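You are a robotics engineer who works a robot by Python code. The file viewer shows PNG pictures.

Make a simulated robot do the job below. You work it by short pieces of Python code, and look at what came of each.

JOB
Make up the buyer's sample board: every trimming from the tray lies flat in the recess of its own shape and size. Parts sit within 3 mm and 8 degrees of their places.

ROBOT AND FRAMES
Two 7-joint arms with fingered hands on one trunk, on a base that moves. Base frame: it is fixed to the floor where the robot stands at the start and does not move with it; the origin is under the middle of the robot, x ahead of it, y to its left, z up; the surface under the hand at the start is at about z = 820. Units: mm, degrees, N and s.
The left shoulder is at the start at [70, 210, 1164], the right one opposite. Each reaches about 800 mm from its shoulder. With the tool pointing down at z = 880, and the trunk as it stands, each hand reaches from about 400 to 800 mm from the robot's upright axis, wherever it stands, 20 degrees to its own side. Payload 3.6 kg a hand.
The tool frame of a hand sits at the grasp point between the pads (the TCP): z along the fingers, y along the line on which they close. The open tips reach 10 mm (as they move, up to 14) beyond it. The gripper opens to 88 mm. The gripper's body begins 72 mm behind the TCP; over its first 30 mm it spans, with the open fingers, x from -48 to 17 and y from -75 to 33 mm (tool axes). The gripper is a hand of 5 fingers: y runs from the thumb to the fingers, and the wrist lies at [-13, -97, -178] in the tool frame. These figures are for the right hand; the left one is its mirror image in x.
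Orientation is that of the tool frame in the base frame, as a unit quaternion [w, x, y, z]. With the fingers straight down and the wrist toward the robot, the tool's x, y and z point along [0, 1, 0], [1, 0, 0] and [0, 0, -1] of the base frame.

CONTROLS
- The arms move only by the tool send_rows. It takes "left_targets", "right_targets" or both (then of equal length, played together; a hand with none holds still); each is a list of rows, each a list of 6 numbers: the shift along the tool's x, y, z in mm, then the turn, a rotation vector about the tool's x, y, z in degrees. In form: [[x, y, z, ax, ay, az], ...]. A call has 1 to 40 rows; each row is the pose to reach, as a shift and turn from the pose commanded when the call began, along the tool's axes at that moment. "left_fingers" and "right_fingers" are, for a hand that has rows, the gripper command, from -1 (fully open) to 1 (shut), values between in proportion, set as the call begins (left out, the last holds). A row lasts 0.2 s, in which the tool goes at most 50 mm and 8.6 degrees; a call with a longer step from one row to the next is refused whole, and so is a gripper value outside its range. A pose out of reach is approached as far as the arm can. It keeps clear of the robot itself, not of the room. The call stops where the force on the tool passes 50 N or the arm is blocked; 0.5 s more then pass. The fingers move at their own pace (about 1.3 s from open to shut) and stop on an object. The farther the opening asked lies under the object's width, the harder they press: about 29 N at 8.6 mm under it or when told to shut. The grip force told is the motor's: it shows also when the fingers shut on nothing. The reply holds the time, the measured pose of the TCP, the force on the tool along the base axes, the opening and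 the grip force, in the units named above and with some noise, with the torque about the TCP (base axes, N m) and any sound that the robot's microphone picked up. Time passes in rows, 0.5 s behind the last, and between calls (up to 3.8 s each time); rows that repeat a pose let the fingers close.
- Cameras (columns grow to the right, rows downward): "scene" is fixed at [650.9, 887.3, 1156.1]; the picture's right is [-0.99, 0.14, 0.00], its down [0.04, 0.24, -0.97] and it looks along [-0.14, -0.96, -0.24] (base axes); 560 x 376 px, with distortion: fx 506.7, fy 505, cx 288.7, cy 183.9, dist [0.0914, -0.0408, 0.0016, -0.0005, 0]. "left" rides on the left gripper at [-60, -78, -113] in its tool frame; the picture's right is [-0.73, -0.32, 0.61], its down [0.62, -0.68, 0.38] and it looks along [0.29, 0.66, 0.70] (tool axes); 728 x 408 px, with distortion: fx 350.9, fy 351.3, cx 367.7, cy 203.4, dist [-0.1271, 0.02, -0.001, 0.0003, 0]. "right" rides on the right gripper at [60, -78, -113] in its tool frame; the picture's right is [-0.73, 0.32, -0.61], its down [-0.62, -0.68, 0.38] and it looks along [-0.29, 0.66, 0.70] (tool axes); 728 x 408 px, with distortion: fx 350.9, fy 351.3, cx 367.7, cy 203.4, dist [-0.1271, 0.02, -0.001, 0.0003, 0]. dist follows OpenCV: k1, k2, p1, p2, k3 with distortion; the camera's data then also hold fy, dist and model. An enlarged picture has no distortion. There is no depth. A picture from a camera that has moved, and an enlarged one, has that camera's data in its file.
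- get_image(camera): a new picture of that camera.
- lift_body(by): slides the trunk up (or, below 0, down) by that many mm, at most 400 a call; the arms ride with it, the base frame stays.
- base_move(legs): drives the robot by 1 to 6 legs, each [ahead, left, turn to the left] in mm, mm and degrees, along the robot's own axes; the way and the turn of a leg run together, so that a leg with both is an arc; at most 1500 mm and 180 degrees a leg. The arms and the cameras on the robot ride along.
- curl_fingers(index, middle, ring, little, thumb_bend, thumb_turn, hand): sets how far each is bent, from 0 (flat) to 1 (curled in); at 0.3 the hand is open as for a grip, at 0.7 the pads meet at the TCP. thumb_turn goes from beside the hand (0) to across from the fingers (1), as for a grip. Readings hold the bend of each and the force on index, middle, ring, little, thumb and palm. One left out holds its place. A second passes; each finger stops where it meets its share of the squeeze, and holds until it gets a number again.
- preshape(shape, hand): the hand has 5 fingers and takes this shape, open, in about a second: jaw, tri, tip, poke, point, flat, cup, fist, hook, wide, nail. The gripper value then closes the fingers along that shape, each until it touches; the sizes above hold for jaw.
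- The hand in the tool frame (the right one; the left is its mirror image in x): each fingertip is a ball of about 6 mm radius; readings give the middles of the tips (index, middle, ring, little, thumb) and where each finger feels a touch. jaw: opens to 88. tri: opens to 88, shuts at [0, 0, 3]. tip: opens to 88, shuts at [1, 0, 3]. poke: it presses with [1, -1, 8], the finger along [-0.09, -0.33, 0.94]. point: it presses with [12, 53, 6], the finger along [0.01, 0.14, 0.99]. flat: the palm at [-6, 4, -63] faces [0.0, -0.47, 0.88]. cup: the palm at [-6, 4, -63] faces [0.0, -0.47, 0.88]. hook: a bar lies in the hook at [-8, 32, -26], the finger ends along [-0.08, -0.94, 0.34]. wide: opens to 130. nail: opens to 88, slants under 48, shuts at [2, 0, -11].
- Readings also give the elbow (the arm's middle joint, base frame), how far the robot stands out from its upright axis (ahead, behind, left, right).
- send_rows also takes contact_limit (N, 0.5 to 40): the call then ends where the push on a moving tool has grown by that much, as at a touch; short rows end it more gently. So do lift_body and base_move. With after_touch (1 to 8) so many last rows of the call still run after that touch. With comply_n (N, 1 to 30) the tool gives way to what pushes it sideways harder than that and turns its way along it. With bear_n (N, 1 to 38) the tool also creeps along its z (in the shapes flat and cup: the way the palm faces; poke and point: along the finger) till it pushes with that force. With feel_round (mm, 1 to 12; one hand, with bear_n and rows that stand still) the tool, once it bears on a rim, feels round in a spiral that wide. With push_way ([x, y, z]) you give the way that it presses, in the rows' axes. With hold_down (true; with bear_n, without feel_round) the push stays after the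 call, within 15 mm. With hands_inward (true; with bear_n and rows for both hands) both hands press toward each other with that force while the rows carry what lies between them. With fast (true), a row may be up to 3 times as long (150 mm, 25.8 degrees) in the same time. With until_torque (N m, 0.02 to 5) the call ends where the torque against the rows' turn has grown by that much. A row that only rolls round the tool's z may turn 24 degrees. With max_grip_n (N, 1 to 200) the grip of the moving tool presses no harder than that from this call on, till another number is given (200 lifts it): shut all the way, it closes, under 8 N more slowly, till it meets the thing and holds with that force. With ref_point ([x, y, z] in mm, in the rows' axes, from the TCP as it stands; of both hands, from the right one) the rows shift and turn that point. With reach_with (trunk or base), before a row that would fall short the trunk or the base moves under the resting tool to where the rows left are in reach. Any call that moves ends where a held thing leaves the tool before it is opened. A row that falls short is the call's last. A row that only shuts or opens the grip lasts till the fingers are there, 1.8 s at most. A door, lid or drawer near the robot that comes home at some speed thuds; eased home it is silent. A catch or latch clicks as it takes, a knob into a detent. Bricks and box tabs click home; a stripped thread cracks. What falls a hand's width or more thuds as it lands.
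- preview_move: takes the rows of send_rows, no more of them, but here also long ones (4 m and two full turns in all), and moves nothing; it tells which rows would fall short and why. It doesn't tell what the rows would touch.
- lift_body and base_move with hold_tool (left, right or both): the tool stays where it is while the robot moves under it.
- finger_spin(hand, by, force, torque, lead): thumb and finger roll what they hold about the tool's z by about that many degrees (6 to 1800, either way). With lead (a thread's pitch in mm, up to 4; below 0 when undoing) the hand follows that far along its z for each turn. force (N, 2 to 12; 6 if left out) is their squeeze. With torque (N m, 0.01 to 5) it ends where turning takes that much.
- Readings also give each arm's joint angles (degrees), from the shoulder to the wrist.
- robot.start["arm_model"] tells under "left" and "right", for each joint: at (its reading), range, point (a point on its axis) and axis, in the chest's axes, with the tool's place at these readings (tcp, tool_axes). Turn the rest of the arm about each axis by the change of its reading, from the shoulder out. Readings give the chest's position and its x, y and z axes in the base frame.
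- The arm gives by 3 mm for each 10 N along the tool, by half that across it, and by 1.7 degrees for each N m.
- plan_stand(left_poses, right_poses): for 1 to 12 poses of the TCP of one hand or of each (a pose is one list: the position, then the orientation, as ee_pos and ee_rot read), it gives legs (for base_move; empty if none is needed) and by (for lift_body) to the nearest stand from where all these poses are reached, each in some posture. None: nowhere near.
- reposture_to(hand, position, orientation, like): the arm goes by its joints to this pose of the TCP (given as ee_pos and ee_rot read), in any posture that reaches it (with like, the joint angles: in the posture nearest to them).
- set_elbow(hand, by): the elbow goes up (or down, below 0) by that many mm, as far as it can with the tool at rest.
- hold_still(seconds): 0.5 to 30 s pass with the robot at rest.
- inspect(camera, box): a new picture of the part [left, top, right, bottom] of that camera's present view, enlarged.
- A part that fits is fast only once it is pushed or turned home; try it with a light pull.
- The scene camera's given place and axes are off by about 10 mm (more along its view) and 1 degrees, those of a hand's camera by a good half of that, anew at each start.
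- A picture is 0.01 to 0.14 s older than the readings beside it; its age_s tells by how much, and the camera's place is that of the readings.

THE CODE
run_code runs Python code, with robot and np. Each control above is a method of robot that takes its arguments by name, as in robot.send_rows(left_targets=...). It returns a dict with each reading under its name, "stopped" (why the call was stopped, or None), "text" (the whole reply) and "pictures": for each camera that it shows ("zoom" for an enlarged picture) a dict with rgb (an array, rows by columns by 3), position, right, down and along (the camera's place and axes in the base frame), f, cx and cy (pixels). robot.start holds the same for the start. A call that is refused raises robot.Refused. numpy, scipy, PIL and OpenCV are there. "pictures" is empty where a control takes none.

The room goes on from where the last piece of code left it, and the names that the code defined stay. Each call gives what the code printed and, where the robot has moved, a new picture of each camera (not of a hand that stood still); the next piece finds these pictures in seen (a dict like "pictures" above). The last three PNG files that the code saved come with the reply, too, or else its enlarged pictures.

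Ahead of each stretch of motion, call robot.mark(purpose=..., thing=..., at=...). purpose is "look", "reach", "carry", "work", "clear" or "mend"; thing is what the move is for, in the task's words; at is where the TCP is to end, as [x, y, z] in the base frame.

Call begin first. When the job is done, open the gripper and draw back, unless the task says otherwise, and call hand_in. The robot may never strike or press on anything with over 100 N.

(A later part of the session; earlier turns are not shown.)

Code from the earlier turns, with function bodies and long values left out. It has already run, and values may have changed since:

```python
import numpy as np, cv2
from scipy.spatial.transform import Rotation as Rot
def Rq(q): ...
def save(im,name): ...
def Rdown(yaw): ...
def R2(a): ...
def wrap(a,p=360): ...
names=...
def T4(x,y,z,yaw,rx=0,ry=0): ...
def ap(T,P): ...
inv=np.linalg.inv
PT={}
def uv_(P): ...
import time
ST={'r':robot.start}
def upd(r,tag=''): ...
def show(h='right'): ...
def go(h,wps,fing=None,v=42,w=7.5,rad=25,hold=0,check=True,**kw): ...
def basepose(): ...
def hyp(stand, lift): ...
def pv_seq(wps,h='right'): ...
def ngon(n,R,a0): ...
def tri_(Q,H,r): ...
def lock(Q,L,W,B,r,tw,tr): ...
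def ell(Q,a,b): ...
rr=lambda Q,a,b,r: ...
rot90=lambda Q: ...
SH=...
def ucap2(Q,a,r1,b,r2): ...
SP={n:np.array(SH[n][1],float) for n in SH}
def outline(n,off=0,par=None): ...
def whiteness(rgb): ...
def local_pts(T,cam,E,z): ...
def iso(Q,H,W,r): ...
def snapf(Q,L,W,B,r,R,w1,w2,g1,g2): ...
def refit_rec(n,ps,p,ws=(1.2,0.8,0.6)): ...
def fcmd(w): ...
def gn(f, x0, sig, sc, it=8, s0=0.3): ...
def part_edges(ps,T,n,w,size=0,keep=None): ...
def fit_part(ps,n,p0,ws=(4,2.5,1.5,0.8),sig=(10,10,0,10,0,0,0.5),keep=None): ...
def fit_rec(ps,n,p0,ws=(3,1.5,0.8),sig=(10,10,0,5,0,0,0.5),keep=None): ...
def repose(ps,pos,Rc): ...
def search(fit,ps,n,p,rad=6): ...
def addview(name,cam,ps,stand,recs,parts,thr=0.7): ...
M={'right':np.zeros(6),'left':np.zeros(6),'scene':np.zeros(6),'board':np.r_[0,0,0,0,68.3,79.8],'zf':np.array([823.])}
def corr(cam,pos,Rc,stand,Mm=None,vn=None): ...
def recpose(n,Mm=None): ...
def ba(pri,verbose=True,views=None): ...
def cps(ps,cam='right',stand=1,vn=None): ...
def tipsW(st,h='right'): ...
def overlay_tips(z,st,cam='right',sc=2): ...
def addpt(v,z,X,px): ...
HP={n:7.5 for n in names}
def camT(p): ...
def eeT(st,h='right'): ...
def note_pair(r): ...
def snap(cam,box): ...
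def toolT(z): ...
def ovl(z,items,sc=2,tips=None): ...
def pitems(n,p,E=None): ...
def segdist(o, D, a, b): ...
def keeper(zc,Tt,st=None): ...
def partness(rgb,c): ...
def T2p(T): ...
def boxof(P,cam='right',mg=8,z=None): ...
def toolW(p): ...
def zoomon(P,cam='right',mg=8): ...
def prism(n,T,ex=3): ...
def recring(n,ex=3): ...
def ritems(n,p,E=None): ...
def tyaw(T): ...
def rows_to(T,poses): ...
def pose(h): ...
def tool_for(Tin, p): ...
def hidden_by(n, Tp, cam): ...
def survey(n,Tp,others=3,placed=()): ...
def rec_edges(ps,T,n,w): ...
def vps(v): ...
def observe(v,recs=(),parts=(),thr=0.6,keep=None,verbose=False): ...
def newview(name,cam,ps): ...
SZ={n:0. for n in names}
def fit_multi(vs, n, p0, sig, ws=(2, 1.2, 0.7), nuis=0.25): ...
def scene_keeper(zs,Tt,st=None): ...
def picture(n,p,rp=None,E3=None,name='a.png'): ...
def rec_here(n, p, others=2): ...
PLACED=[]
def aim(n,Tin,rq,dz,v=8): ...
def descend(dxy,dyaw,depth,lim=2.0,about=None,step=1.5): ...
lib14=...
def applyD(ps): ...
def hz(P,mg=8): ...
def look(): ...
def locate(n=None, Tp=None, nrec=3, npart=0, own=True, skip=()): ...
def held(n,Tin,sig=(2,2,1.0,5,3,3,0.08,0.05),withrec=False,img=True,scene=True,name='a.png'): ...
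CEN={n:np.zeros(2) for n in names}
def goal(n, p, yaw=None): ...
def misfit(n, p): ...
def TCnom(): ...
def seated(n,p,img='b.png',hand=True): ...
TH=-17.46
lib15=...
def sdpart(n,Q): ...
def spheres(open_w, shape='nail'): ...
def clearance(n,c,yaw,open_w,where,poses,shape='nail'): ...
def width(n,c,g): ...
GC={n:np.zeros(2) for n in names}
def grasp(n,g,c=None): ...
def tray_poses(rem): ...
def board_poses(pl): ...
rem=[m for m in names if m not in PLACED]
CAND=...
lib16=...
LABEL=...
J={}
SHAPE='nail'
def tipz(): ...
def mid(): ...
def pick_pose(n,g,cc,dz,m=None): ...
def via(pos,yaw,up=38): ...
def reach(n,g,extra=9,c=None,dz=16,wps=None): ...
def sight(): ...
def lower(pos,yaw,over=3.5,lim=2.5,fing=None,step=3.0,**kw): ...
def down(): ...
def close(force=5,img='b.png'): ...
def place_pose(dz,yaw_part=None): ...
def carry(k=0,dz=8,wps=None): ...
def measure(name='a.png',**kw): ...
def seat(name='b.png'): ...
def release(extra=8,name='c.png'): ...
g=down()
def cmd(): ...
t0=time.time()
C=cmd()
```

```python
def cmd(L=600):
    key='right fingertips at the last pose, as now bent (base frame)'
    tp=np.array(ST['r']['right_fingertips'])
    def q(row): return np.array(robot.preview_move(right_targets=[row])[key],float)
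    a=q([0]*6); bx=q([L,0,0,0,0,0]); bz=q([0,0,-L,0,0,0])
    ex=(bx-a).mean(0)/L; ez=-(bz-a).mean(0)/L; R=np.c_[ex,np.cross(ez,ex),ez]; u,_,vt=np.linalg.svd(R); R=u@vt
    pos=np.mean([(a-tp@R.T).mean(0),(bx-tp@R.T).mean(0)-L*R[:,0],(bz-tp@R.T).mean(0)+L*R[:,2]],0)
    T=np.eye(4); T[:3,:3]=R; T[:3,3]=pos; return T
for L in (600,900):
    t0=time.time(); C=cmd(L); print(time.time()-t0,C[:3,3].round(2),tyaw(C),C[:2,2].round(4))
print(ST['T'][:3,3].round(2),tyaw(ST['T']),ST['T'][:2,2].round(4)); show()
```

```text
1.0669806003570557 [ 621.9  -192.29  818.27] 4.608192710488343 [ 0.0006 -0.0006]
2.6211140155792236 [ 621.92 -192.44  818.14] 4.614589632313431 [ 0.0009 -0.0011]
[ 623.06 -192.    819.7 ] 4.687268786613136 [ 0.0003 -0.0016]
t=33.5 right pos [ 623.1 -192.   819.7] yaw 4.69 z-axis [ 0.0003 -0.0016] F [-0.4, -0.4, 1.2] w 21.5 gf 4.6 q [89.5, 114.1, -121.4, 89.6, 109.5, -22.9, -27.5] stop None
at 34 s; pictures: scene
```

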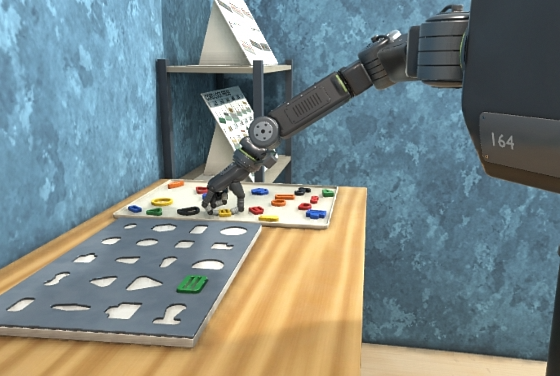

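```python
lib17=r'''
ERR=[]
def getC():
    if ST.get('Ct')!=ST['r']['time_s']: ST['C']=cmd(); ST['Ct']=ST['r']['time_s']
    return ST['C']
def pose(h):
    if h=='right': C=getC(); return C[:3,3].copy(),C[:3,:3].copy()
    return np.array(ST['r'][h+'_ee_pos'],float),Rq(ST['r'][h+'_ee_rot'])
def logerr(tag):
    C=getC(); T=ST['T']; e=T[:3,3]-C[:3,3]; er=np.array(ST['r']['right_ee_pos'])-C[:3,3]
    ERR.append((tag,J.get('n'),e,er,wrap(tyaw(T)-tyaw(C)))); print(f'  ERR {tag}: seen-cmd {e.round(2)} read-cmd {er.round(2)} yaw {wrap(tyaw(T)-tyaw(C)):.2f} axis {T[:2,2].round(4)}'); return e
def lower(pos,yaw,over=3.5,lim=2.5,fing=None,step=3.0,alpha=0.5,**kw):
    C=getC(); Tt=ST['T']; e=Tt[:3,3]-C[:3,3]; p0=C[:3,3]; y0=tyaw(C); yaw=y0+wrap(yaw-tyaw(Tt)); pos=np.r_[pos[:2]-alpha*e[:2],pos[2]]; zs=[]; z=p0[2]
    while z>pos[2]-over: z-=step if z>pos[2]+4.5 else 1.5; zs.append(z)
    poses=[]
    for k,z in enumerate(zs):
        u=min(1,(k+1)/2); poses.append((np.r_[p0[:2]+u*(pos[:2]-p0[:2]),z],Rdown(y0+u*(yaw-y0))))
    a={} if fing is None else dict(right_fingers=fing)
    r=upd(robot.send_rows(right_targets=rows_to(C,poses),contact_limit=lim,**a,**kw),'lower'); T2=look()
    print(f"  lower t={r['time_s']} stop={str(r['stopped'])[:18]}/{len(zs)} asked {(pos-p0).round(2)} F {r['right_contact_force']} ff {r['right_finger forces']} w {r['right_grip_width']} tips {np.array(r['right_fingertips'])[[0,4]].tolist()}")
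    return T2
def via(pos,yaw,up=38):
    T=getC(); p0=T[:3,3]; y0=tyaw(T); zt=838+up+tipz(); d=pos-p0; L=np.linalg.norm(d[:2]); u=min(0.2,12/max(L,1))
    return [(np.r_[p0[:2]+u*d[:2],max(zt,p0[2])],y0+u*(yaw-y0)),(np.r_[pos[:2]-u*d[:2],zt],yaw-u*(yaw-y0)),(pos,yaw)]
def measure(name='a.png',tag='hover',**kw):
    n=J['n']; Tt=look(); Tt=locate(n,Tt@J['Tin']); logerr(tag); J['Tin'],p=held(n,J['Tin'],withrec=True,name=name,**kw); J['p']=p; J['yaw']=p[3]; return p
def seat(name='b.png',alpha=0.5):
    pos,yaw=place_pose(0); lower(pos,yaw,over=4.5,lim=2.2,step=2,alpha=alpha); return measure(name,'seat')
'''
exec(lib17)
exec(lib14[lib14.index('def locate'):lib14.index('def held')].replace('fv>0.7','fv>0.45'))
look(); Tt=locate('yglide',T4(*PT['yglide'][:4]),nrec=2,npart=3,own=False); logerr('closed')
J['Tin'],p=held('yglide',J['Tin'],sig=(2,2,1,6,1.5,1.5,.08,.05),name='b.png')
p=carry(); print(ST['r']['right_fingertips'],ST['r'].get('right_touch'))
```

```text
locate [('p', 'pull', 114)] [-0.86  0.01 -0.59 -0.01 -0.01  0.01] res 0.028 sd [0.24 0.18 0.88]
  ERR closed: seen-cmd [0.3  0.31 0.84] read-cmd [ 0.1  -0.71  1.83] yaw 0.09 axis [ 0.0005 -0.0017]
  held yglide moved [-0.09  0.11  0.42  0.51 -0.06 -0.12] tilt [-0.6  0.1] [(0.03, 0.37), (0.06, 0.68)] sd [0.17 0.11 0.22 0.45] in tool [ 0.5  -1.09 -5.74]
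t=35.8 right pos [699.8   9.5 840.8] yaw -18.36 z-axis [ 0.0002 -0.0012] F [-0.2, 0.3, -0.7] w 21.2 gf 4.6 q [79.2, 92.1, -108.7, 116.6, 34.2, -53.0, 85.8] stop None
  locate [('r', 'pull', 205), ('r', 'trap', 212), ('r', 'oring', 119), ('r', 'yglide', 71)] [-0.74  0.43  0.99 -0.17 -0.07  0.13] res 0.03 sd [0.08 0.06 0.12]
  ERR hover: seen-cmd [2.13 1.81 1.36] read-cmd [1.56 0.94 0.32] yaw 0.32 axis [-0.0005  0.0013]
  held yglide moved [ 0.65 -0.58 -1.38  0.12  0.21  0.35] tilt [-0.2  0.5] [(0.06, 0.36), (0.05, 0.71)] sd [0.16 0.19 0.27 0.45] in tool [ 0.14 -0.3  -4.36]
  part-rec [2.58 0.65 8.19] 0.43 worst 2.61
[[2.4, 16.2, -10.5], [-6.8, -2.2, -47.6], [-21.4, -3.2, -53.1], [-31.1, -5.1, -57.7], [1.0, -18.1, -11.6]] [[2.8, 12.0, -9.9], None, None, None, [1.5, -14.2, -11.0]]
at 36 s; pictures: scene, right, b.png, a.png
```

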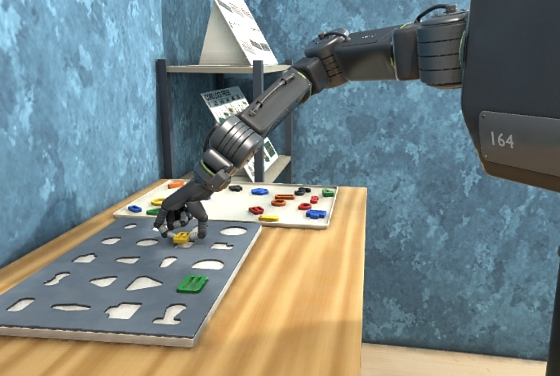

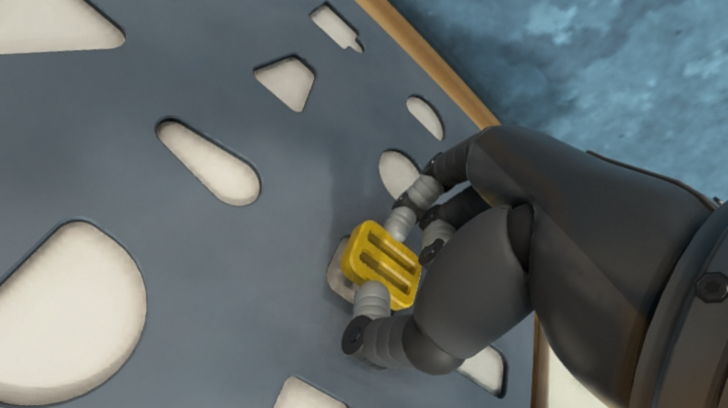

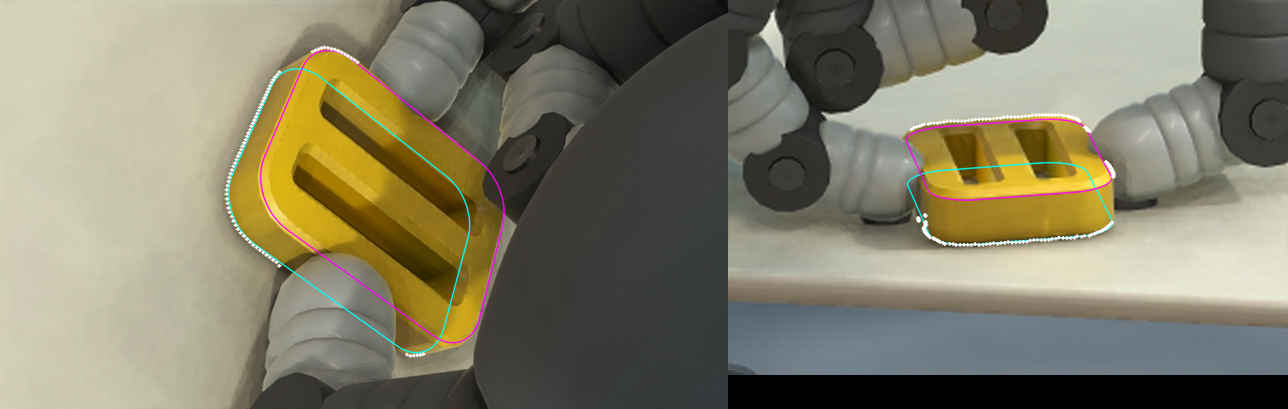

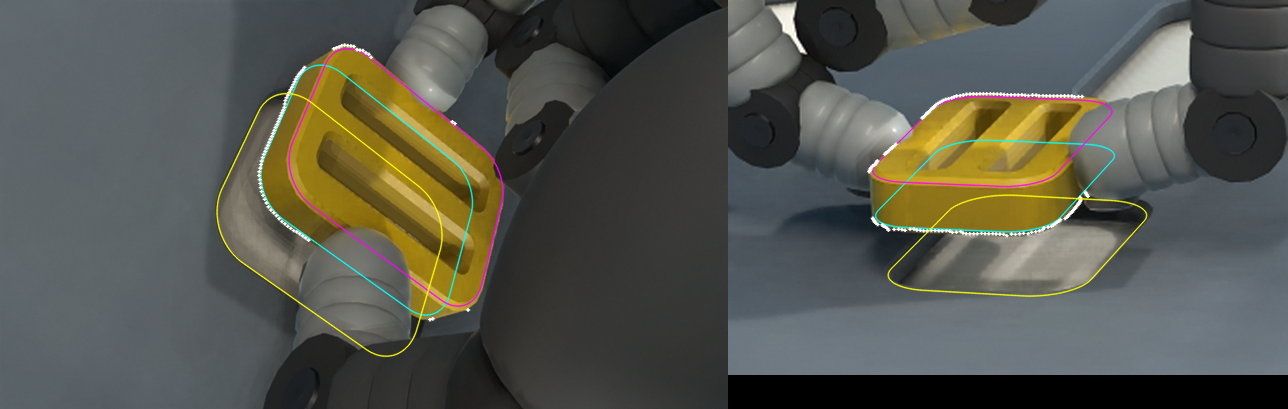

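```python
p=seat(alpha=0.5)
if misfit(J['n'],p)<1.3 and p[2]-recpose(J['n'])[2]<1.5: release()
```

```text
lower t=37.6 stop=stopped in row 7 (/7 asked [-1.52  0.25 -6.83] F [1.1, -0.3, 0.3] ff [5.3, 0.0, 0.0, 0.0, 5.1, 0.0] w 21.4 tips [[2.4, 16.2, -10.5], [1.0, -18.1, -11.6]]
  locate [('r', 'pull', 206), ('r', 'trap', 212), ('r', 'redD', 204), ('r', 'yglide', 0)] [-0.02 -0.3  -0.09  0.02  0.06  0.06] res 0.02 sd [0.09 0.05 0.16]
  ERR seat: seen-cmd [0.78 0.63 1.61] read-cmd [-0.19 -0.03  1.48] yaw 0.23 axis [-0.0032  0.0034]
  held yglide moved [ 0.02 -0.   -0.06  0.17  0.36 -0.34] tilt [0.2 0.4] [(0.03, 0.35), (0.03, 0.72)] sd [0.16 0.19 0.28 0.43] in tool [ 0.14 -0.28 -4.3 ]
  part-rec [-0.19  0.13  0.63] 0.07 worst 0.24
  open t=38.8 w 34.5 F [-0.4, 0.3, 1.6] []
  locate [('r', 'pull', 205), ('r', 'trap', 212), ('r', 'oring', 120), ('r', 'yglide', 54)] [ 0.04 -0.29 -0.23 -0.03 -0.04 -0.  ] res 0.03 sd [0.09 0.07 0.12]
  SEATED? yglide part-rec [-0.06  0.55 -2.93] -0.35 tilt [0.3 0.1] [(0.03, 0.35), (0.02, 0.48)] sd [0.2  0.3  0.31 0.72 0.78 0.55]
  -> seated 2
at 39 s; pictures: scene, right, b.png, c.png
```

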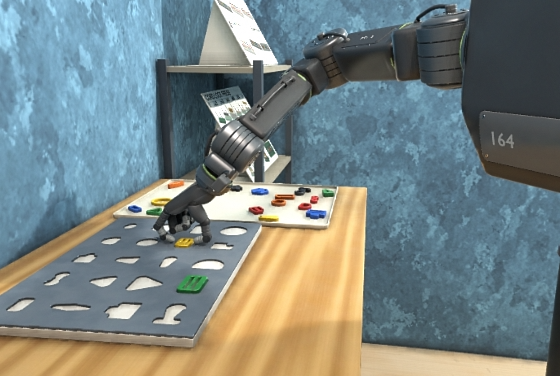

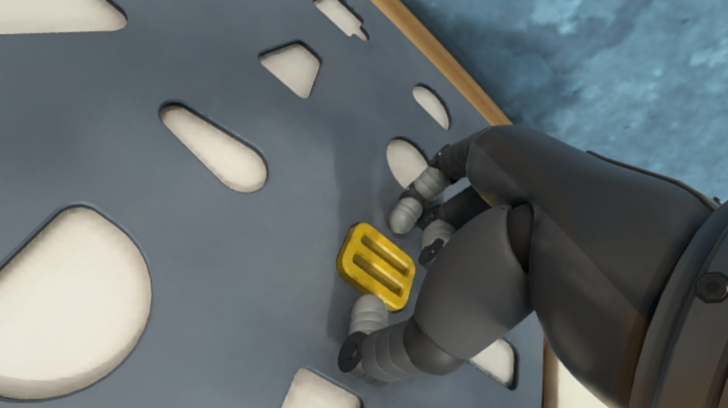

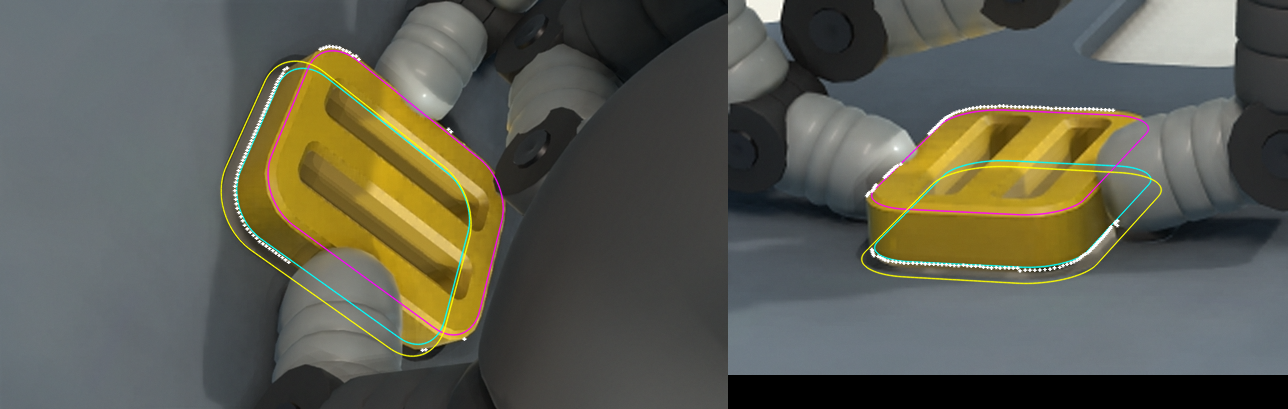

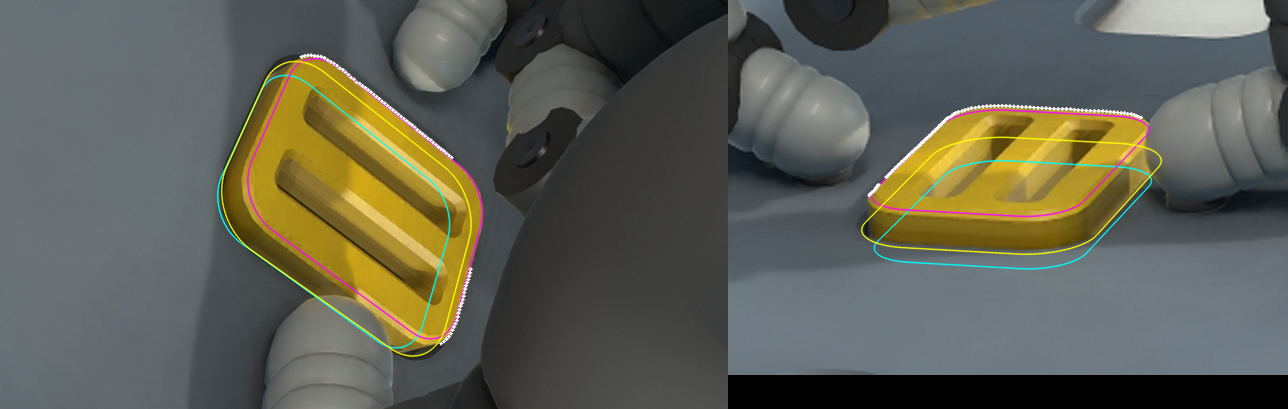

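```python
srcl=lib14[lib14.index('def locate'):lib14.index('def held')].replace('fv>0.7','fv>0.45').replace("part_edges(ps,Di@Tw,m,w,SZ[m],kk)","part_edges(ps,Di@Tw,m,w,SZ[m],(lambda P:kk(P)&(P[:,2]>M['board'][2]+1.5)) if m in PLACED else kk)")
exec(srcl)
lib18=r'''
def sight():
    n=J['n']; Tt=look(); Tt=locate(None,None,nrec=1,npart=3); logerr('over part')
    zc=hz(prism(n,T4(*PT[n][:4]))); q,e,fr,(P,N,E)=fit_part(zc,n,np.r_[PT[n][:4],0,0,SZ[n]],ws=(2,1,0.7),sig=(1,1,0,2,0,0,0.1),keep=keeper(zc[0],Tt))
    print('  part seen',(q[:4]-PT[n][:4]).round(2),round(e,2),round(fr,2)); J['seen']=(q,e,fr); save(ovl(zc[0],pitems(n,q,E),1),'s.png')
    if fr>0.25: PT[n][:4]=q[:4]
    pos,yaw=pick_pose(n,J['g'],J['cc'],0); print('  to go',(pos-Tt[:3,3]).round(2),round(wrap(yaw-tyaw(Tt)),2)); return pos,yaw
def down():
    n=J['n']; pos,yaw=pick_pose(n,J['g'],J['cc'],0)
    lower(pos,yaw,fing=None if J['set'] or abs(ST['r']['right_grip_width']-J['open'])<2 else fcmd(J['open']))
    Tt=locate_tray(); logerr('down'); g=ap(inv(Tt),np.r_[PT[n][:2]+R2(PT[n][3])@J['cc'],M['zf'][0]])
    print('  grasp point in tool',g.round(2),'tips mid',mid().round(1)); return g
def locate_tray():
    # the trimming itself, still at rest, is the best landmark
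    return locate(None,None,nrec=1,npart=3)
def close(force=5,img='b.png'):
    n=J['n']; rp=recpose(n); robot.mark(purpose='carry',thing=LABEL[n]+' to its recess',at=[round(rp[0]),round(rp[1]),round(rp[2]+tipz())])
    D=ST['D'].copy()
    r=upd(robot.send_rows(right_targets=[[0]*6]*3,right_fingers=1,max_grip_n=force,bear_n=2),'close')
    print(f"  close t={r['time_s']} w {r['right_grip_width']} gf {r['right_grip_force']} ff {r['right_finger forces']} tips {np.array(r['right_fingertips'])[[0,4]].tolist()} touch {r.get('right_touch')}")
    look(); ST['D']=D; ST['T']=Tt=D@ST['T']; ST['cam']=applyD([ST['cam']])[0]
    J['Tin'],p=held(n,inv(Tt)@T4(*PT[n][:4]),sig=(2,2,0.4,6,1.5,1.5,.08,.05),name=img); return p
def fetch(n,g,k=0,extra=9,c=None,tol=(2.5,3.0),**kw):
    reach(n,g,extra,c,**kw)
    q,e,fr=J['seen']
    if fr<0.25: print('STOP: part not seen well'); return False
    gp=down(); d=gp-mid()
    if abs(d[0])>tol[0] or abs(d[1])>tol[1] or abs(gp[2]-tipz())>1.8: print('STOP: off',d); return False
    p=close()
    if abs(ST['r']['right_grip_width']+3.8-J['w'])>3.5 or np.hypot(*p[4:6])>5: print('STOP: grasp'); return False
    if k is not None: carry(k)
    return True
def put(tol=1.3):
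    p=seat()
    if misfit(J['n'],p)<tol and p[2]-recpose(J['n'])[2]<1.8: return release()
    print('STOP: not centred'); return False
'''
exec(lib18)
fetch('oring',-5,k=12)
```

```text
room (np.float64(9.024896428192045), 'redD') (np.float64(5.687825459232333), 'yglide')
t=41.7 right pos [ 494.1 -253.4  835.9] yaw -5.32 z-axis [-0.0007 -0.0011] F [0.0, 0.1, 0.0] w 42.7 gf 0.1 q [23.0, 117.3, -105.7, 93.4, 67.7, 28.9, 42.1] stop None
  locate [('p', 'oring', 189), ('p', 'redD', 202), ('p', 'ghook', 234)] [-0.74  1.96 -0.25 -0.03 -0.04 -0.08] res 0.086 sd [0.09 0.07 0.13]
  ERR over part: seen-cmd [-1.52  0.27 -1.1 ] read-cmd [-1.16 -2.05 -1.47] yaw -0.07 axis [-0.0032  0.0038]
  part seen [-0.06  0.22  0.    0.  ] 0.05 0.89
  to go [  1.77   0.47 -15.47] 0.08
  lower t=43.8 stop=stopped in row 8 (/9 asked [  1.01   0.61 -16.57] F [-0.1, 0.1, 0.7] ff [0.7, 0.0, 0.1, 0.1, 0.3, 0.0] w 42.5 tips [[1.2, 27.0, -10.8], [1.1, -28.2, -11.2]]
  locate [('p', 'oring', 121), ('p', 'ghook', 239), ('p', 'redD', 158)] [-0.96  0.88 -0.38 -0.04  0.03  0.  ] res 0.103 sd [0.13 0.07 0.16]
  ERR down: seen-cmd [ 0.43  1.5  -0.12] read-cmd [-0.56 -0.73 -0.32] yaw -0.27 axis [-0.0038  0.0018]
  grasp point in tool [-1.05 -1.23 -4.  ] tips mid [  1.2  -0.6 -11. ]
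  close t=45.4 w 29.1 gf 5.0 ff [7.0, 0.0, 0.0, 0.0, 6.0, 0.0] tips [[1.8, 19.6, -10.0], [2.5, -23.9, -11.3]] touch [[1.7, 16.5, -8.4], None, None, None, [1.3, -17.5, -9.9]]
  held oring moved [ 0.17 -0.44  0.83  0.   -0.83  0.06] tilt [-0.8  0.1] [(0.08, 0.33), (0.09, 0.55)] sd [0.15 0.14 0.21 0.  ] in tool [-0.95 -0.05 -3.75]
t=48.3 right pos [764.1  -8.1 843. ] yaw -10.56 z-axis [0.0003 0.0001] F [-0.4, 0.6, -1.3] w 28.6 gf 5.0 q [59.9, 86.8, -84.7, 101.0, 46.6, -43.2, 65.3] stop None
  locate [('r', 'trap', 160), ('r', 'klock', 240), ('r', 'pull', 190), ('r', 'oring', 60)] [-0.99  0.99  0.71  0.02 -0.03 -0.08] res 0.036 sd [0.07 0.04 0.11]
  ERR hover: seen-cmd [-0.14  0.47  0.85] read-cmd [ 1.08 -1.18 -0.56] yaw 0.17 axis [-0.0003  0.0048]
  held oring moved [-0.27 -0.4  -1.62  0.   -0.4  -5.89] tilt [-1. -6.] [(0.07, 0.44), (0.03, 0.81)] sd [0.15 0.17 0.26 0.  ] in tool [-1.4  -0.25 -2.12]
  part-rec [-0.41  0.51  7.64] 0.0 worst 0.6
at 48 s; pictures: scene, right, s.png, b.png, a.png
```

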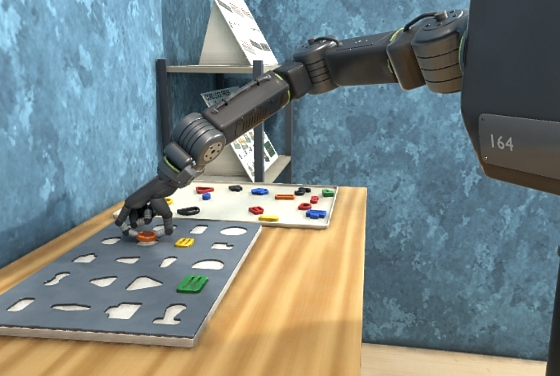

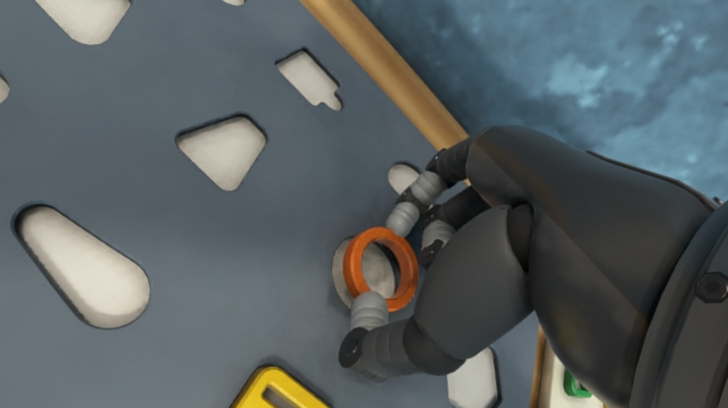

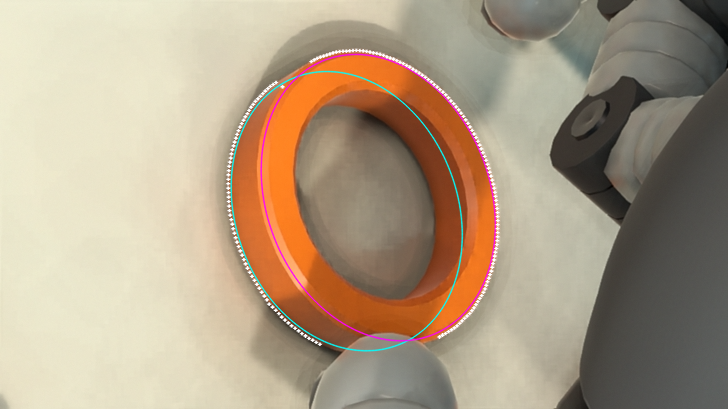

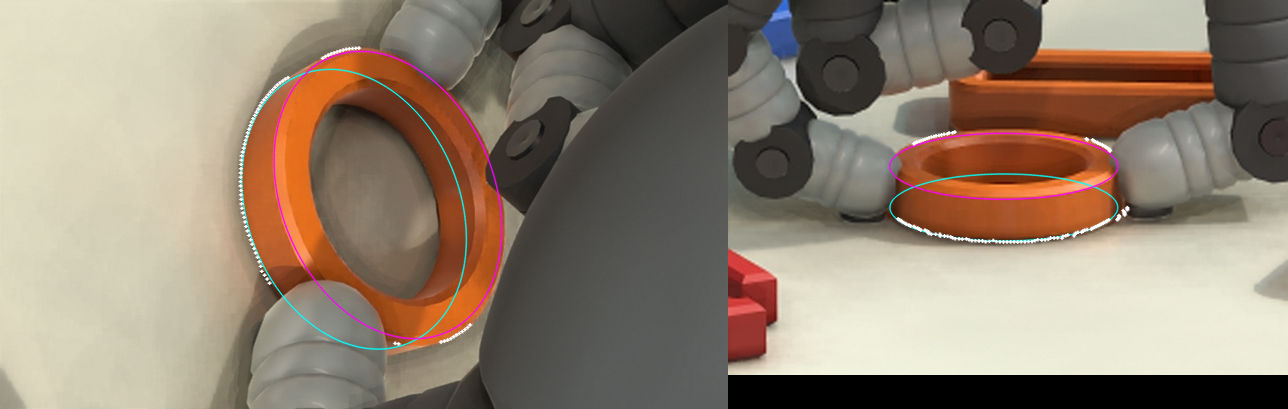

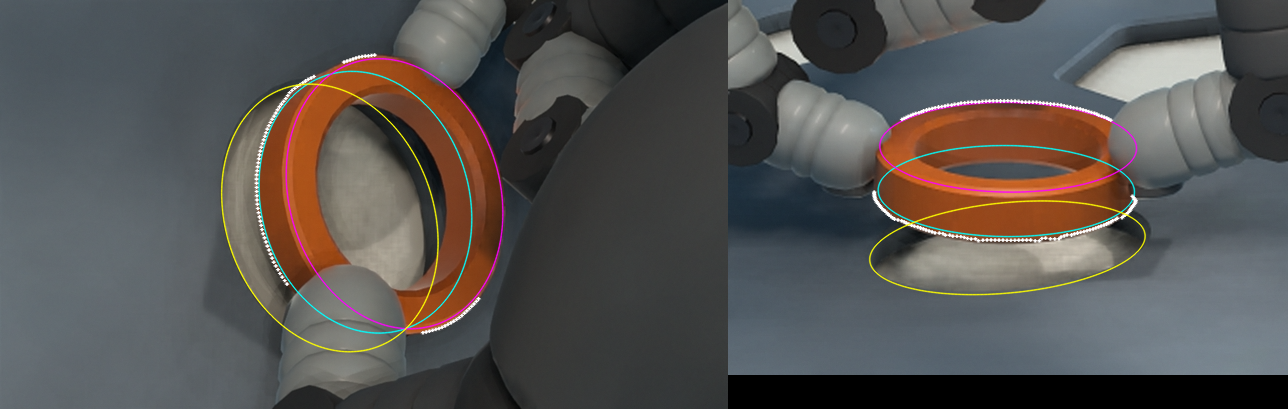

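```python
put()
```

```text
lower t=50.4 stop=stopped in row 7 (/7 asked [ 0.34 -0.29 -6.79] F [0.0, -0.3, -0.4] ff [5.3, 0.1, 0.1, 0.1, 5.6, 0.1] w 28.7 tips [[1.8, 19.6, -10.0], [0.3, -22.9, -10.7]]
  locate [('r', 'trap', 162), ('r', 'klock', 238), ('r', 'pull', 197), ('r', 'oring', 0)] [ 0.35 -0.26  1.02 -0.01 -0.01 -0.04] res 0.042 sd [0.08 0.04 0.14]
  ERR seat: seen-cmd [-0.27  1.32  1.19] read-cmd [-0.51 -1.2  -0.03] yaw 0.23 axis [-0.0004  0.0045]
  held oring moved [0.28 0.05 0.32 0.   2.4  2.87] tilt [ 1.4 -3.1] [(0.07, 0.33), (0.16, 0.72)] sd [0.18 0.18 0.27 0.  ] in tool [-1.29  0.01 -2.44]
  part-rec [ 0.12  1.13 -0.74] 0.0 worst 1.13
  open t=52.0 w 41.0 F [-0.3, 0.1, 0.0] []
  locate [('r', 'trap', 162), ('r', 'klock', 237), ('r', 'pull', 198), ('r', 'oring', 4)] [ 0.26 -0.2   1.1  -0.01 -0.01 -0.04] res 0.045 sd [0.08 0.04 0.15]
  SEATED? oring part-rec [-0.55  0.13 -2.94] 0.0 tilt [ 1.2 -0. ] [(0.11, 0.24), (0.04, 0.51)] sd [0.17 0.27 0.22 0.   0.63 0.45]
  -> seated 3
at 52 s; pictures: scene, right, b.png, c.png
```

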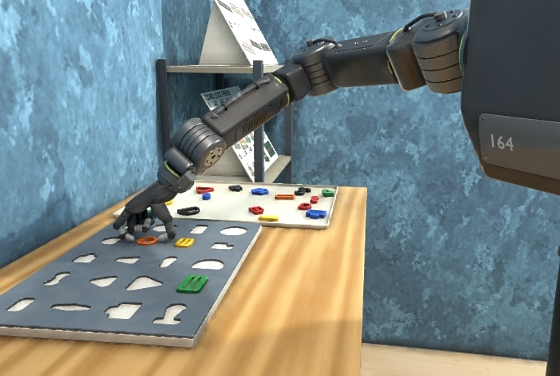

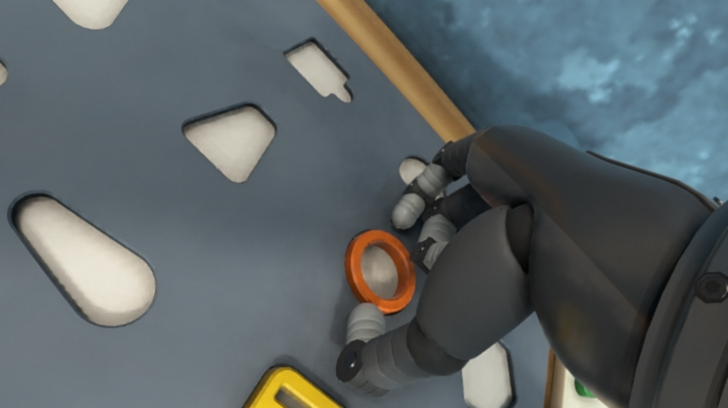

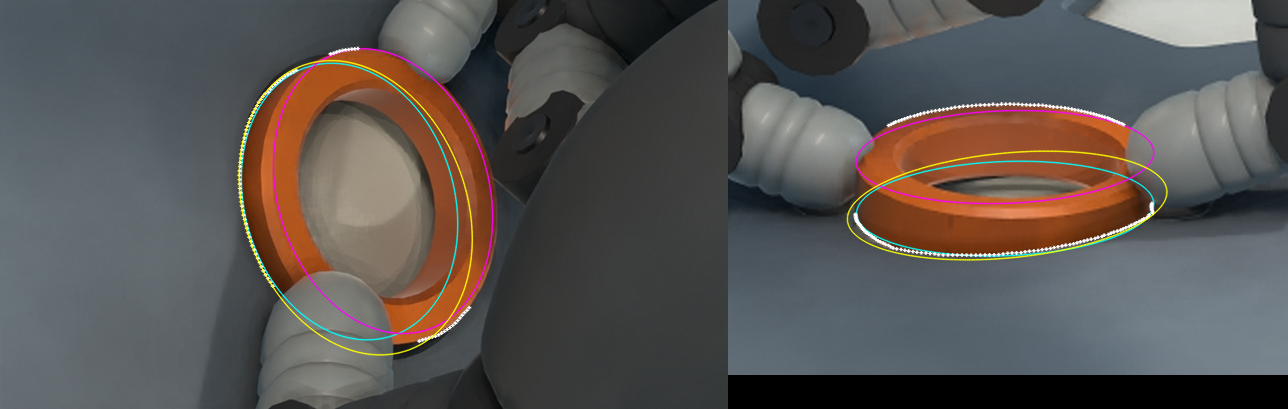

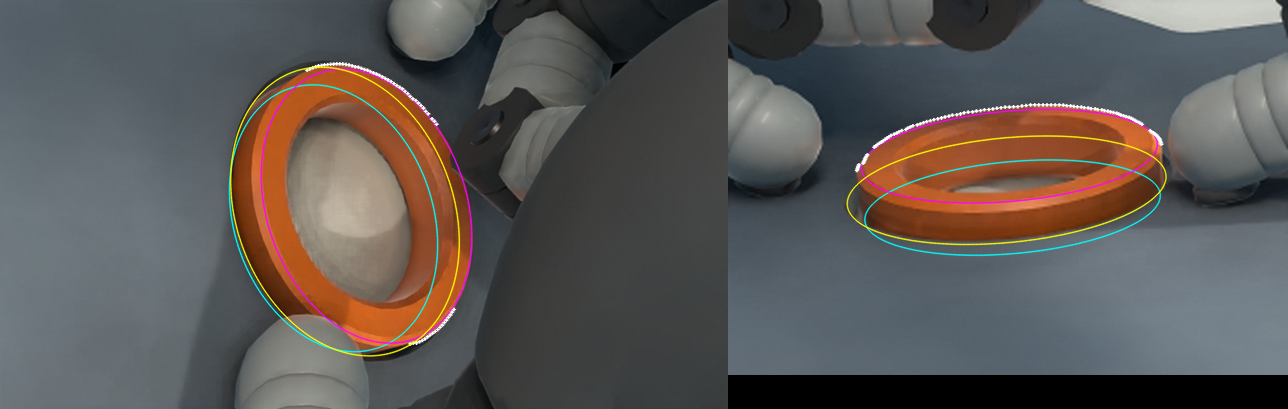

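```python
for m in names: SZ[m]=0.3
if fetch('oval',0): put()
```

```text
room (np.float64(29.489374239410733), 'rtri') (np.float64(58.35652466626), 'oring')
t=54.8 right pos [ 659.2 -329.2  834.6] yaw -12.18 z-axis [ 0.0003 -0.    ] F [0.3, -0.2, 0.4] w 41.0 gf 0.0 q [84.3, 97.1, -126.6, 50.8, 153.8, -29.0, -50.9] stop None
  locate [('p', 'oval', 135), ('p', 'yring', 299), ('p', 'blackD', 200)] [-0.6   0.6   0.49  0.06  0.09 -0.02] res 0.093 sd [0.1  0.1  0.15]
  ERR over part: seen-cmd [-0.52  1.82  0.49] read-cmd [-1.6   0.08 -1.17] yaw 0.00 axis [0.0005 0.0043]
  part seen [-0.12 -0.06  0.    0.88] 0.05 0.91
  to go [  0.39  -1.71 -15.77] 0.85
  lower t=57.0 stop=stopped in row 9 (/9 asked [  0.13  -0.8  -15.27] F [-0.8, -0.8, 0.0] ff [0.3, 0.0, 0.0, 0.0, 0.0, 0.0] w 28.1 tips [[1.4, 19.3, -11.0], [1.4, -20.9, -10.7]]
  locate [('p', 'oval', 66), ('p', 'yring', 295), ('p', 'blackD', 245)] [ 0.58  0.9   0.38  0.06  0.11 -0.  ] res 0.07 sd [0.11 0.08 0.15]
  ERR down: seen-cmd [ 0.42  1.56 -0.4 ] read-cmd [-0.51  0.64 -0.84] yaw 0.22 axis [-0.0014  0.0047]
  grasp point in tool [ 0.3  -0.58 -4.36] tips mid [  1.4  -0.8 -10.8]
  close t=58.8 w 15.5 gf 5.1 ff [6.2, 0.1, 0.1, 0.1, 4.8, 0.1] tips [[2.2, 13.2, -11.2], [1.4, -15.4, -12.2]] touch [[2.2, 9.5, -7.7], None, None, None, [1.0, -10.5, -10.8]]
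  held oval moved [-0.04  0.51  0.77 -0.97 -0.5   0.14] tilt [-0.5  0.1] [(0.05, 0.25), (0.07, 0.75)] sd [0.18 0.18 0.22 1.55] in tool [ 0.28 -1.22 -5.28]
t=61.3 right pos [ 805.7 -106.6  841. ] yaw -16.28 z-axis [ 0.0006 -0.0001] F [-1.1, -0.3, -0.4] w 15.1 gf 4.7 q [70.3, 83.2, -95.6, 77.6, 64.2, -34.3, 46.9] stop None
  locate [('r', 'redD', 199), ('p', 'oring', 126), ('r', 'oval', 45)] [-0.91  0.1   0.75  0.01 -0.08  0.08] res 0.038 sd [0.12 0.05 0.14]
  ERR hover: seen-cmd [ 2.03  0.53 -0.31] read-cmd [ 0.63  0.28 -0.66] yaw 0.31 axis [0.0044 0.002 ]
  held oval moved [ 0.38 -0.33 -0.8  -0.04  1.01  1.13] tilt [0.4 1. ] [(0.03, 0.23), (0.04, 0.72)] sd [0.21 0.22 0.29 1.56] in tool [ 0.06 -0.77 -4.48]
  part-rec [2.27 0.21 6.83] 0.29 worst 2.26
  lower t=63.1 stop=stopped in row 7 (/8 asked [-1.28  0.04 -7.15] F [-0.3, -0.1, 0.4] ff [4.6, 0.0, 0.1, 0.0, 4.3, 0.0] w 15.3 tips [[2.0, 12.2, -11.2], [1.4, -15.4, -12.2]]
  locate [('r', 'redD', 200), ('p', 'oring', 123), ('r', 'oval', 4)] [-0.16  0.2   0.03 -0.02 -0.06  0.09] res 0.028 sd [0.15 0.04 0.19]
  ERR seat: seen-cmd [0.81 0.24 0.41] read-cmd [ 1.67 -0.94 -1.41] yaw 0.22 axis [0.0028 0.001 ]
  held oval moved [ 0.1  -0.16 -0.07 -0.39  0.13 -0.68] tilt [0.5 0.4] [(0.02, 0.25), (0.04, 0.7)] sd [0.2  0.22 0.29 1.56] in tool [-0.07 -0.63 -4.42]
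  part-rec [-0.27  0.18  0.43] -0.51 worst 0.31
  open t=64.3 w 27.2 F [-0.9, 1.3, 0.9] []
  locate [('r', 'redD', 200), ('p', 'oring', 125), ('r', 'oval', 0)] [-0.25  0.28  0.05 -0.02 -0.06  0.09] res 0.026 sd [0.15 0.05 0.21]
  SEATED? oval part-rec [-0.07  0.16 -3.28] -2.27 tilt [-0.5 -0.8] [(0.07, 0.39), (0.03, 0.49)] sd [0.21 0.32 0.29 1.36 1.01 1.57]
  -> seated 4
at 64 s; pictures: scene, right, a.png, b.png, c.png
```

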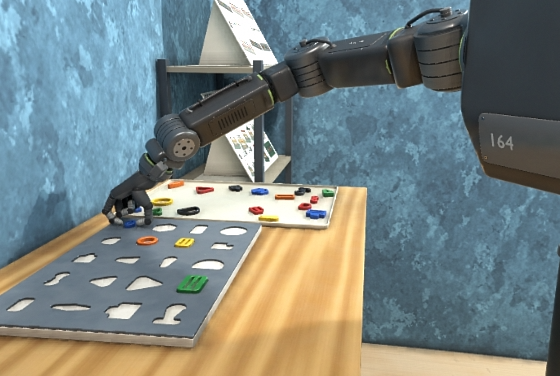

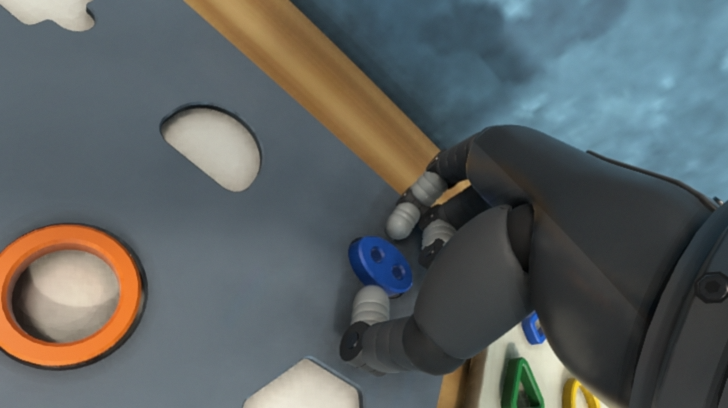

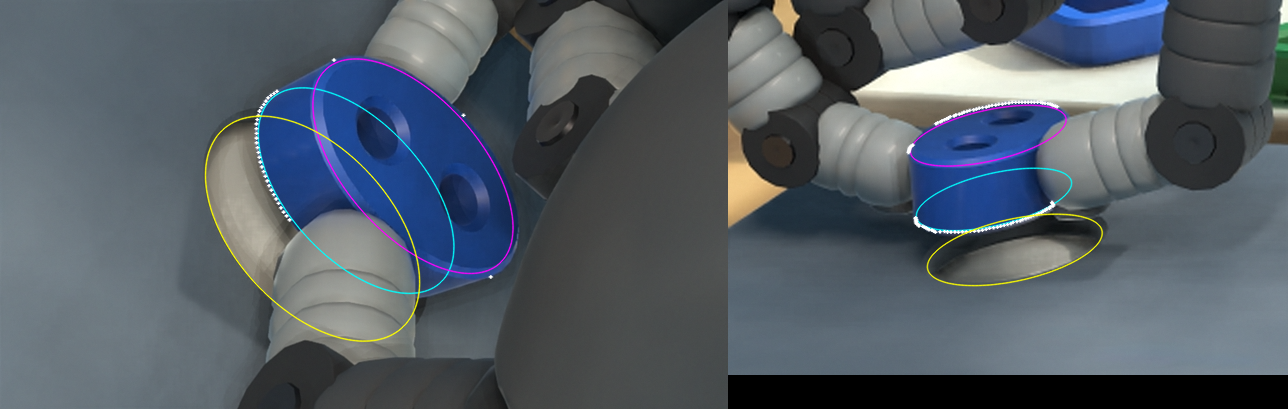

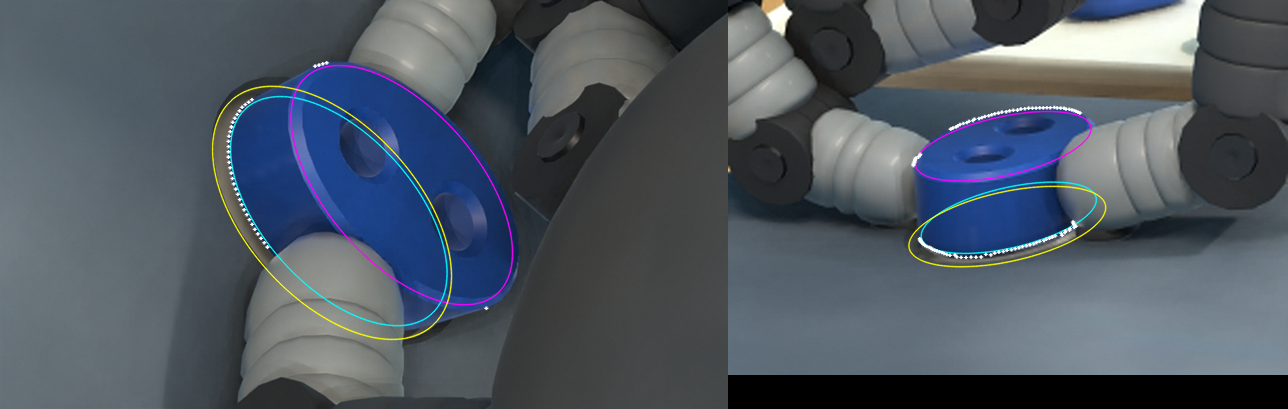

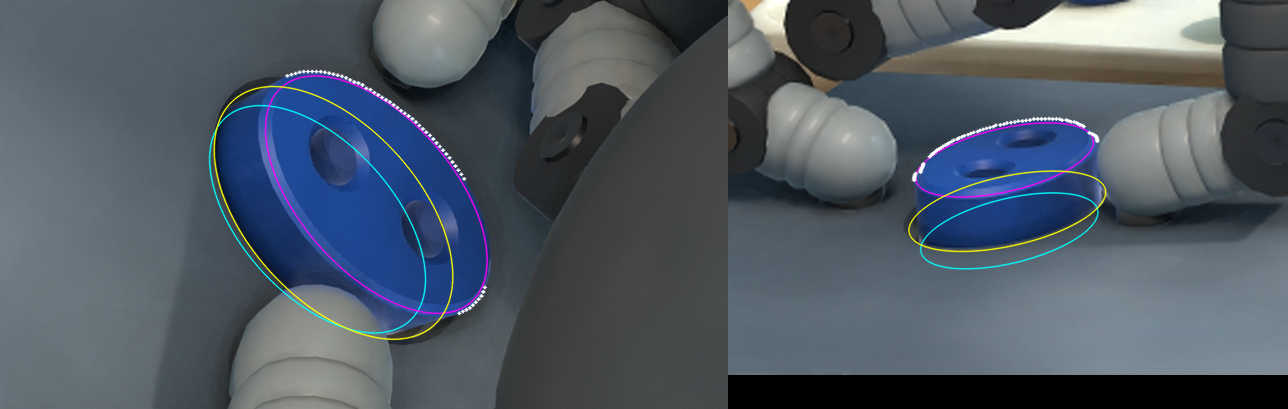

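```python
exec(lib17[lib17.index('def lower'):lib17.index('def via')].replace('alpha=0.5','alpha=0.4').replace('pos[:2]-alpha*e[:2]','pos[:2]-alpha*e[:2]-[0.2,0.5]'))
def seat(name='b.png',alpha=0.4):
    pos,yaw=place_pose(0); lower(pos,yaw,over=4.5,lim=2.2,step=2,alpha=alpha); return measure(name,'seat')
def trial(n,g,k=0,lift=0,stand=None,stand2=None,c=None,verbose=True,mg=6):
    w,cc=grasp(n,g,c); a,ya=pick_pose(n,g,cc,0); rp=goal(n,recpose(n),recpose(n)[3]+k); b=np.r_[rp[:2]+R2(rp[3])@cc,rp[2]+tipz()]; yb=wrap(rp[3]+g)
    zt=838+38+tipz(); seq=[(np.r_[getC()[:2,3],zt],tyaw(getC())),(np.r_[a[:2],zt],ya),(a-[0,0,mg],ya),(np.r_[a[:2],zt],ya),(np.r_[b[:2],zt],yb),(b-[0,0,mg],yb)]
    if stand is not None:
        f1=hyp(np.array(stand,float),lift); f2=hyp(np.array(stand if stand2 is None else stand2,float),lift)
        seq=seq[:1]+[(f1 if i<3 else f2)(uv_(p),wrap(y-TH)) for i,(p,y) in enumerate(seq[1:])]
    else: seq=[(p-[0,0,lift],y) for p,y in seq]
    ok,tx=pv_seq(seq)
    if verbose: print(n,g,k,'pick',round(wrap(ya-TH)),'place',round(wrap(yb-TH)),'lift',lift,stand or '',stand2 or '',ok,'' if ok else tx[28:260])
    return ok
c,hd=basepose(); print(uv_(c),hd-TH)
for lf in (0,-50):
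    trial('klock',90,lift=lf); trial('block',0,lift=lf); trial('ghook',90,lift=lf); trial('blackD',90,lift=lf); trial('dumb',0,lift=lf);trial('gtri',0,lift=lf);trial('hex',0,lift=lf);trial('oloop',0,lift=lf);trial('oloop',90,lift=lf)
```

```text
[  61.37026418  372.47468461 1165.5       ] 34.53956043836486
klock 90 0 pick -57 place 90 lift 0   True 
block 0 0 pick 83 place 0 lift 0   True 
ghook 90 0 pick 37 place 90 lift 0   True 
blackD 90 0 pick -45 place 90 lift 0   True 
dumb 0 0 pick 0 place 0 lift 0   True 
gtri 0 0 pick 23 place 0 lift 0   True 
hex 0 0 pick 18 place 0 lift 0   True 
oloop 0 0 pick -85 place 0 lift 0   True 
oloop 90 0 pick 5 place 90 lift 0   True 
klock 90 0 pick -57 place 90 lift -50   True 
block 0 0 pick 83 place 0 lift -50   True 
ghook 90 0 pick 37 place 90 lift -50   True 
blackD 90 0 pick -45 place 90 lift -50   True 
dumb 0 0 pick 0 place 0 lift -50   True 
gtri 0 0 pick 23 place 0 lift -50   True 
hex 0 0 pick 18 place 0 lift -50   True 
oloop 0 0 pick -85 place 0 lift -50   True 
oloop 90 0 pick 5 place 90 lift -50   True
at 64 s; pictures: scene
```

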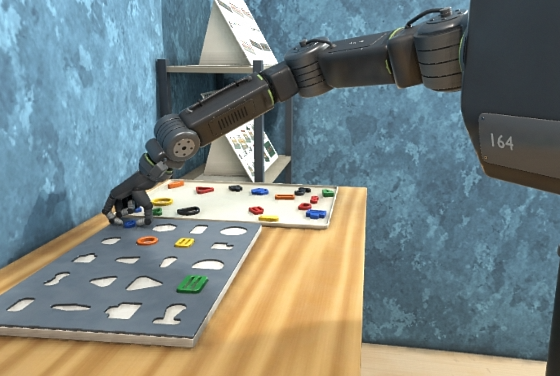

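```python
def pick_pose(n,g,cc,dz,m=None):
    p=PT[n]; yaw=wrap(p[3]+g); m=np.array(MID) if m is None else np.r_[m[:2],0]
    return np.r_[p[:2]+R2(p[3])@cc,M['zf'][0]+dz+tipz()]-Rdown(yaw)@m,yaw
MID=[1.5,-0.5,0]
fetch('klock',90)
```

```text
room (np.float64(16.503768903660603), 'hex') (np.float64(49.03053022373294), 'oring')
t=67.2 right pos [ 582.2 -400.2  835. ] yaw -74.65 z-axis [ 0.0004 -0.0001] F [0.2, 0.3, 0.3] w 46.3 gf 0.0 q [66.2, 100.8, -112.0, 59.4, 76.6, -32.8, 73.2] stop None
  locate [('p', 'klock', 210), ('p', 'rtri', 290)] [ 1.3   1.25 -0.83  0.04  0.02 -0.03] res 0.037 sd [0.06 0.12 0.13]
  ERR over part: seen-cmd [1.61 1.54 0.52] read-cmd [ 0.48 -0.8   0.2 ] yaw -0.16 axis [0.0038 0.0006]
  part seen [ 0.05 -0.02  0.    0.17] 0.02 0.93
  to go [ -1.82  -1.04 -16.22] 0.3
  lower t=69.3 stop=stopped in row 8 (/9 asked [ -1.05  -0.62 -15.7 ] F [0.1, 0.8, -0.3] ff [0.0, 0.1, 0.0, 0.0, 0.1, 0.0] w 46.2 tips [[0.5, 28.8, -10.8], [-0.5, -30.0, -11.2]]
  locate [('p', 'rtri', 290), ('p', 'klock', 145)] [ 1.67  2.53 -0.6   0.06  0.04  0.05] res 0.038 sd [0.05 0.14 0.15]
  ERR down: seen-cmd [0.91 1.64 0.48] read-cmd [-1.43 -0.56  0.14] yaw 0.18 axis [0.0029 0.    ]
  grasp point in tool [ 1.31  0.49 -3.45] tips mid [  0.   -0.6 -11. ]
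  close t=71.2 w 32.6 gf 5.2 ff [6.5, 0.0, 0.1, 0.0, 5.4, 0.1] tips [[1.6, 22.6, -10.1], [1.1, -23.9, -11.6]] touch [[1.7, 19.4, -8.2], None, None, None, [2.5, -19.2, -10.6]]
  held klock moved [ 1.18  0.29  0.37 -1.13 -0.24  0.31] tilt [-0.2  0.3] [(0.02, 0.5), (0.08, 0.39)] sd [0.09 0.23 0.24 0.34] in tool [ 2.    0.21 -4.12]
t=77.1 right pos [854.2  45.3 842.9] yaw 73.99 z-axis [0.     0.0003] F [-0.4, -0.4, 0.5] w 33.2 gf 3.4 q [72.3, 49.0, -89.9, 25.2, 136.1, -71.9, -93.6] stop None
  locate [('r', 'trap', 200), ('r', 'gtri', 219), ('r', 'dumb', 154), ('r', 'klock', 76)] [-0.86 -1.03 -0.09 -0.01 -0.05 -0.05] res 0.036 sd [0.06 0.08 0.11]
  ERR hover: seen-cmd [1.08 0.79 0.3 ] read-cmd [ 0.89  1.21 -0.99] yaw -0.07 axis [ 0.0048 -0.0021]
  held klock moved [ 0.35 -0.02 -0.22 -0.82 -0.22 -0.83] tilt [-0.6 -1. ] [(0.04, 0.41), (0.05, 0.69)] sd [0.14 0.14 0.19 0.31] in tool [ 1.65  0.29 -3.9 ]
  part-rec [1.18 0.5  8.78] -0.88 worst 1.39
at 77 s; pictures: scene, right, s.png, b.png, a.png
```

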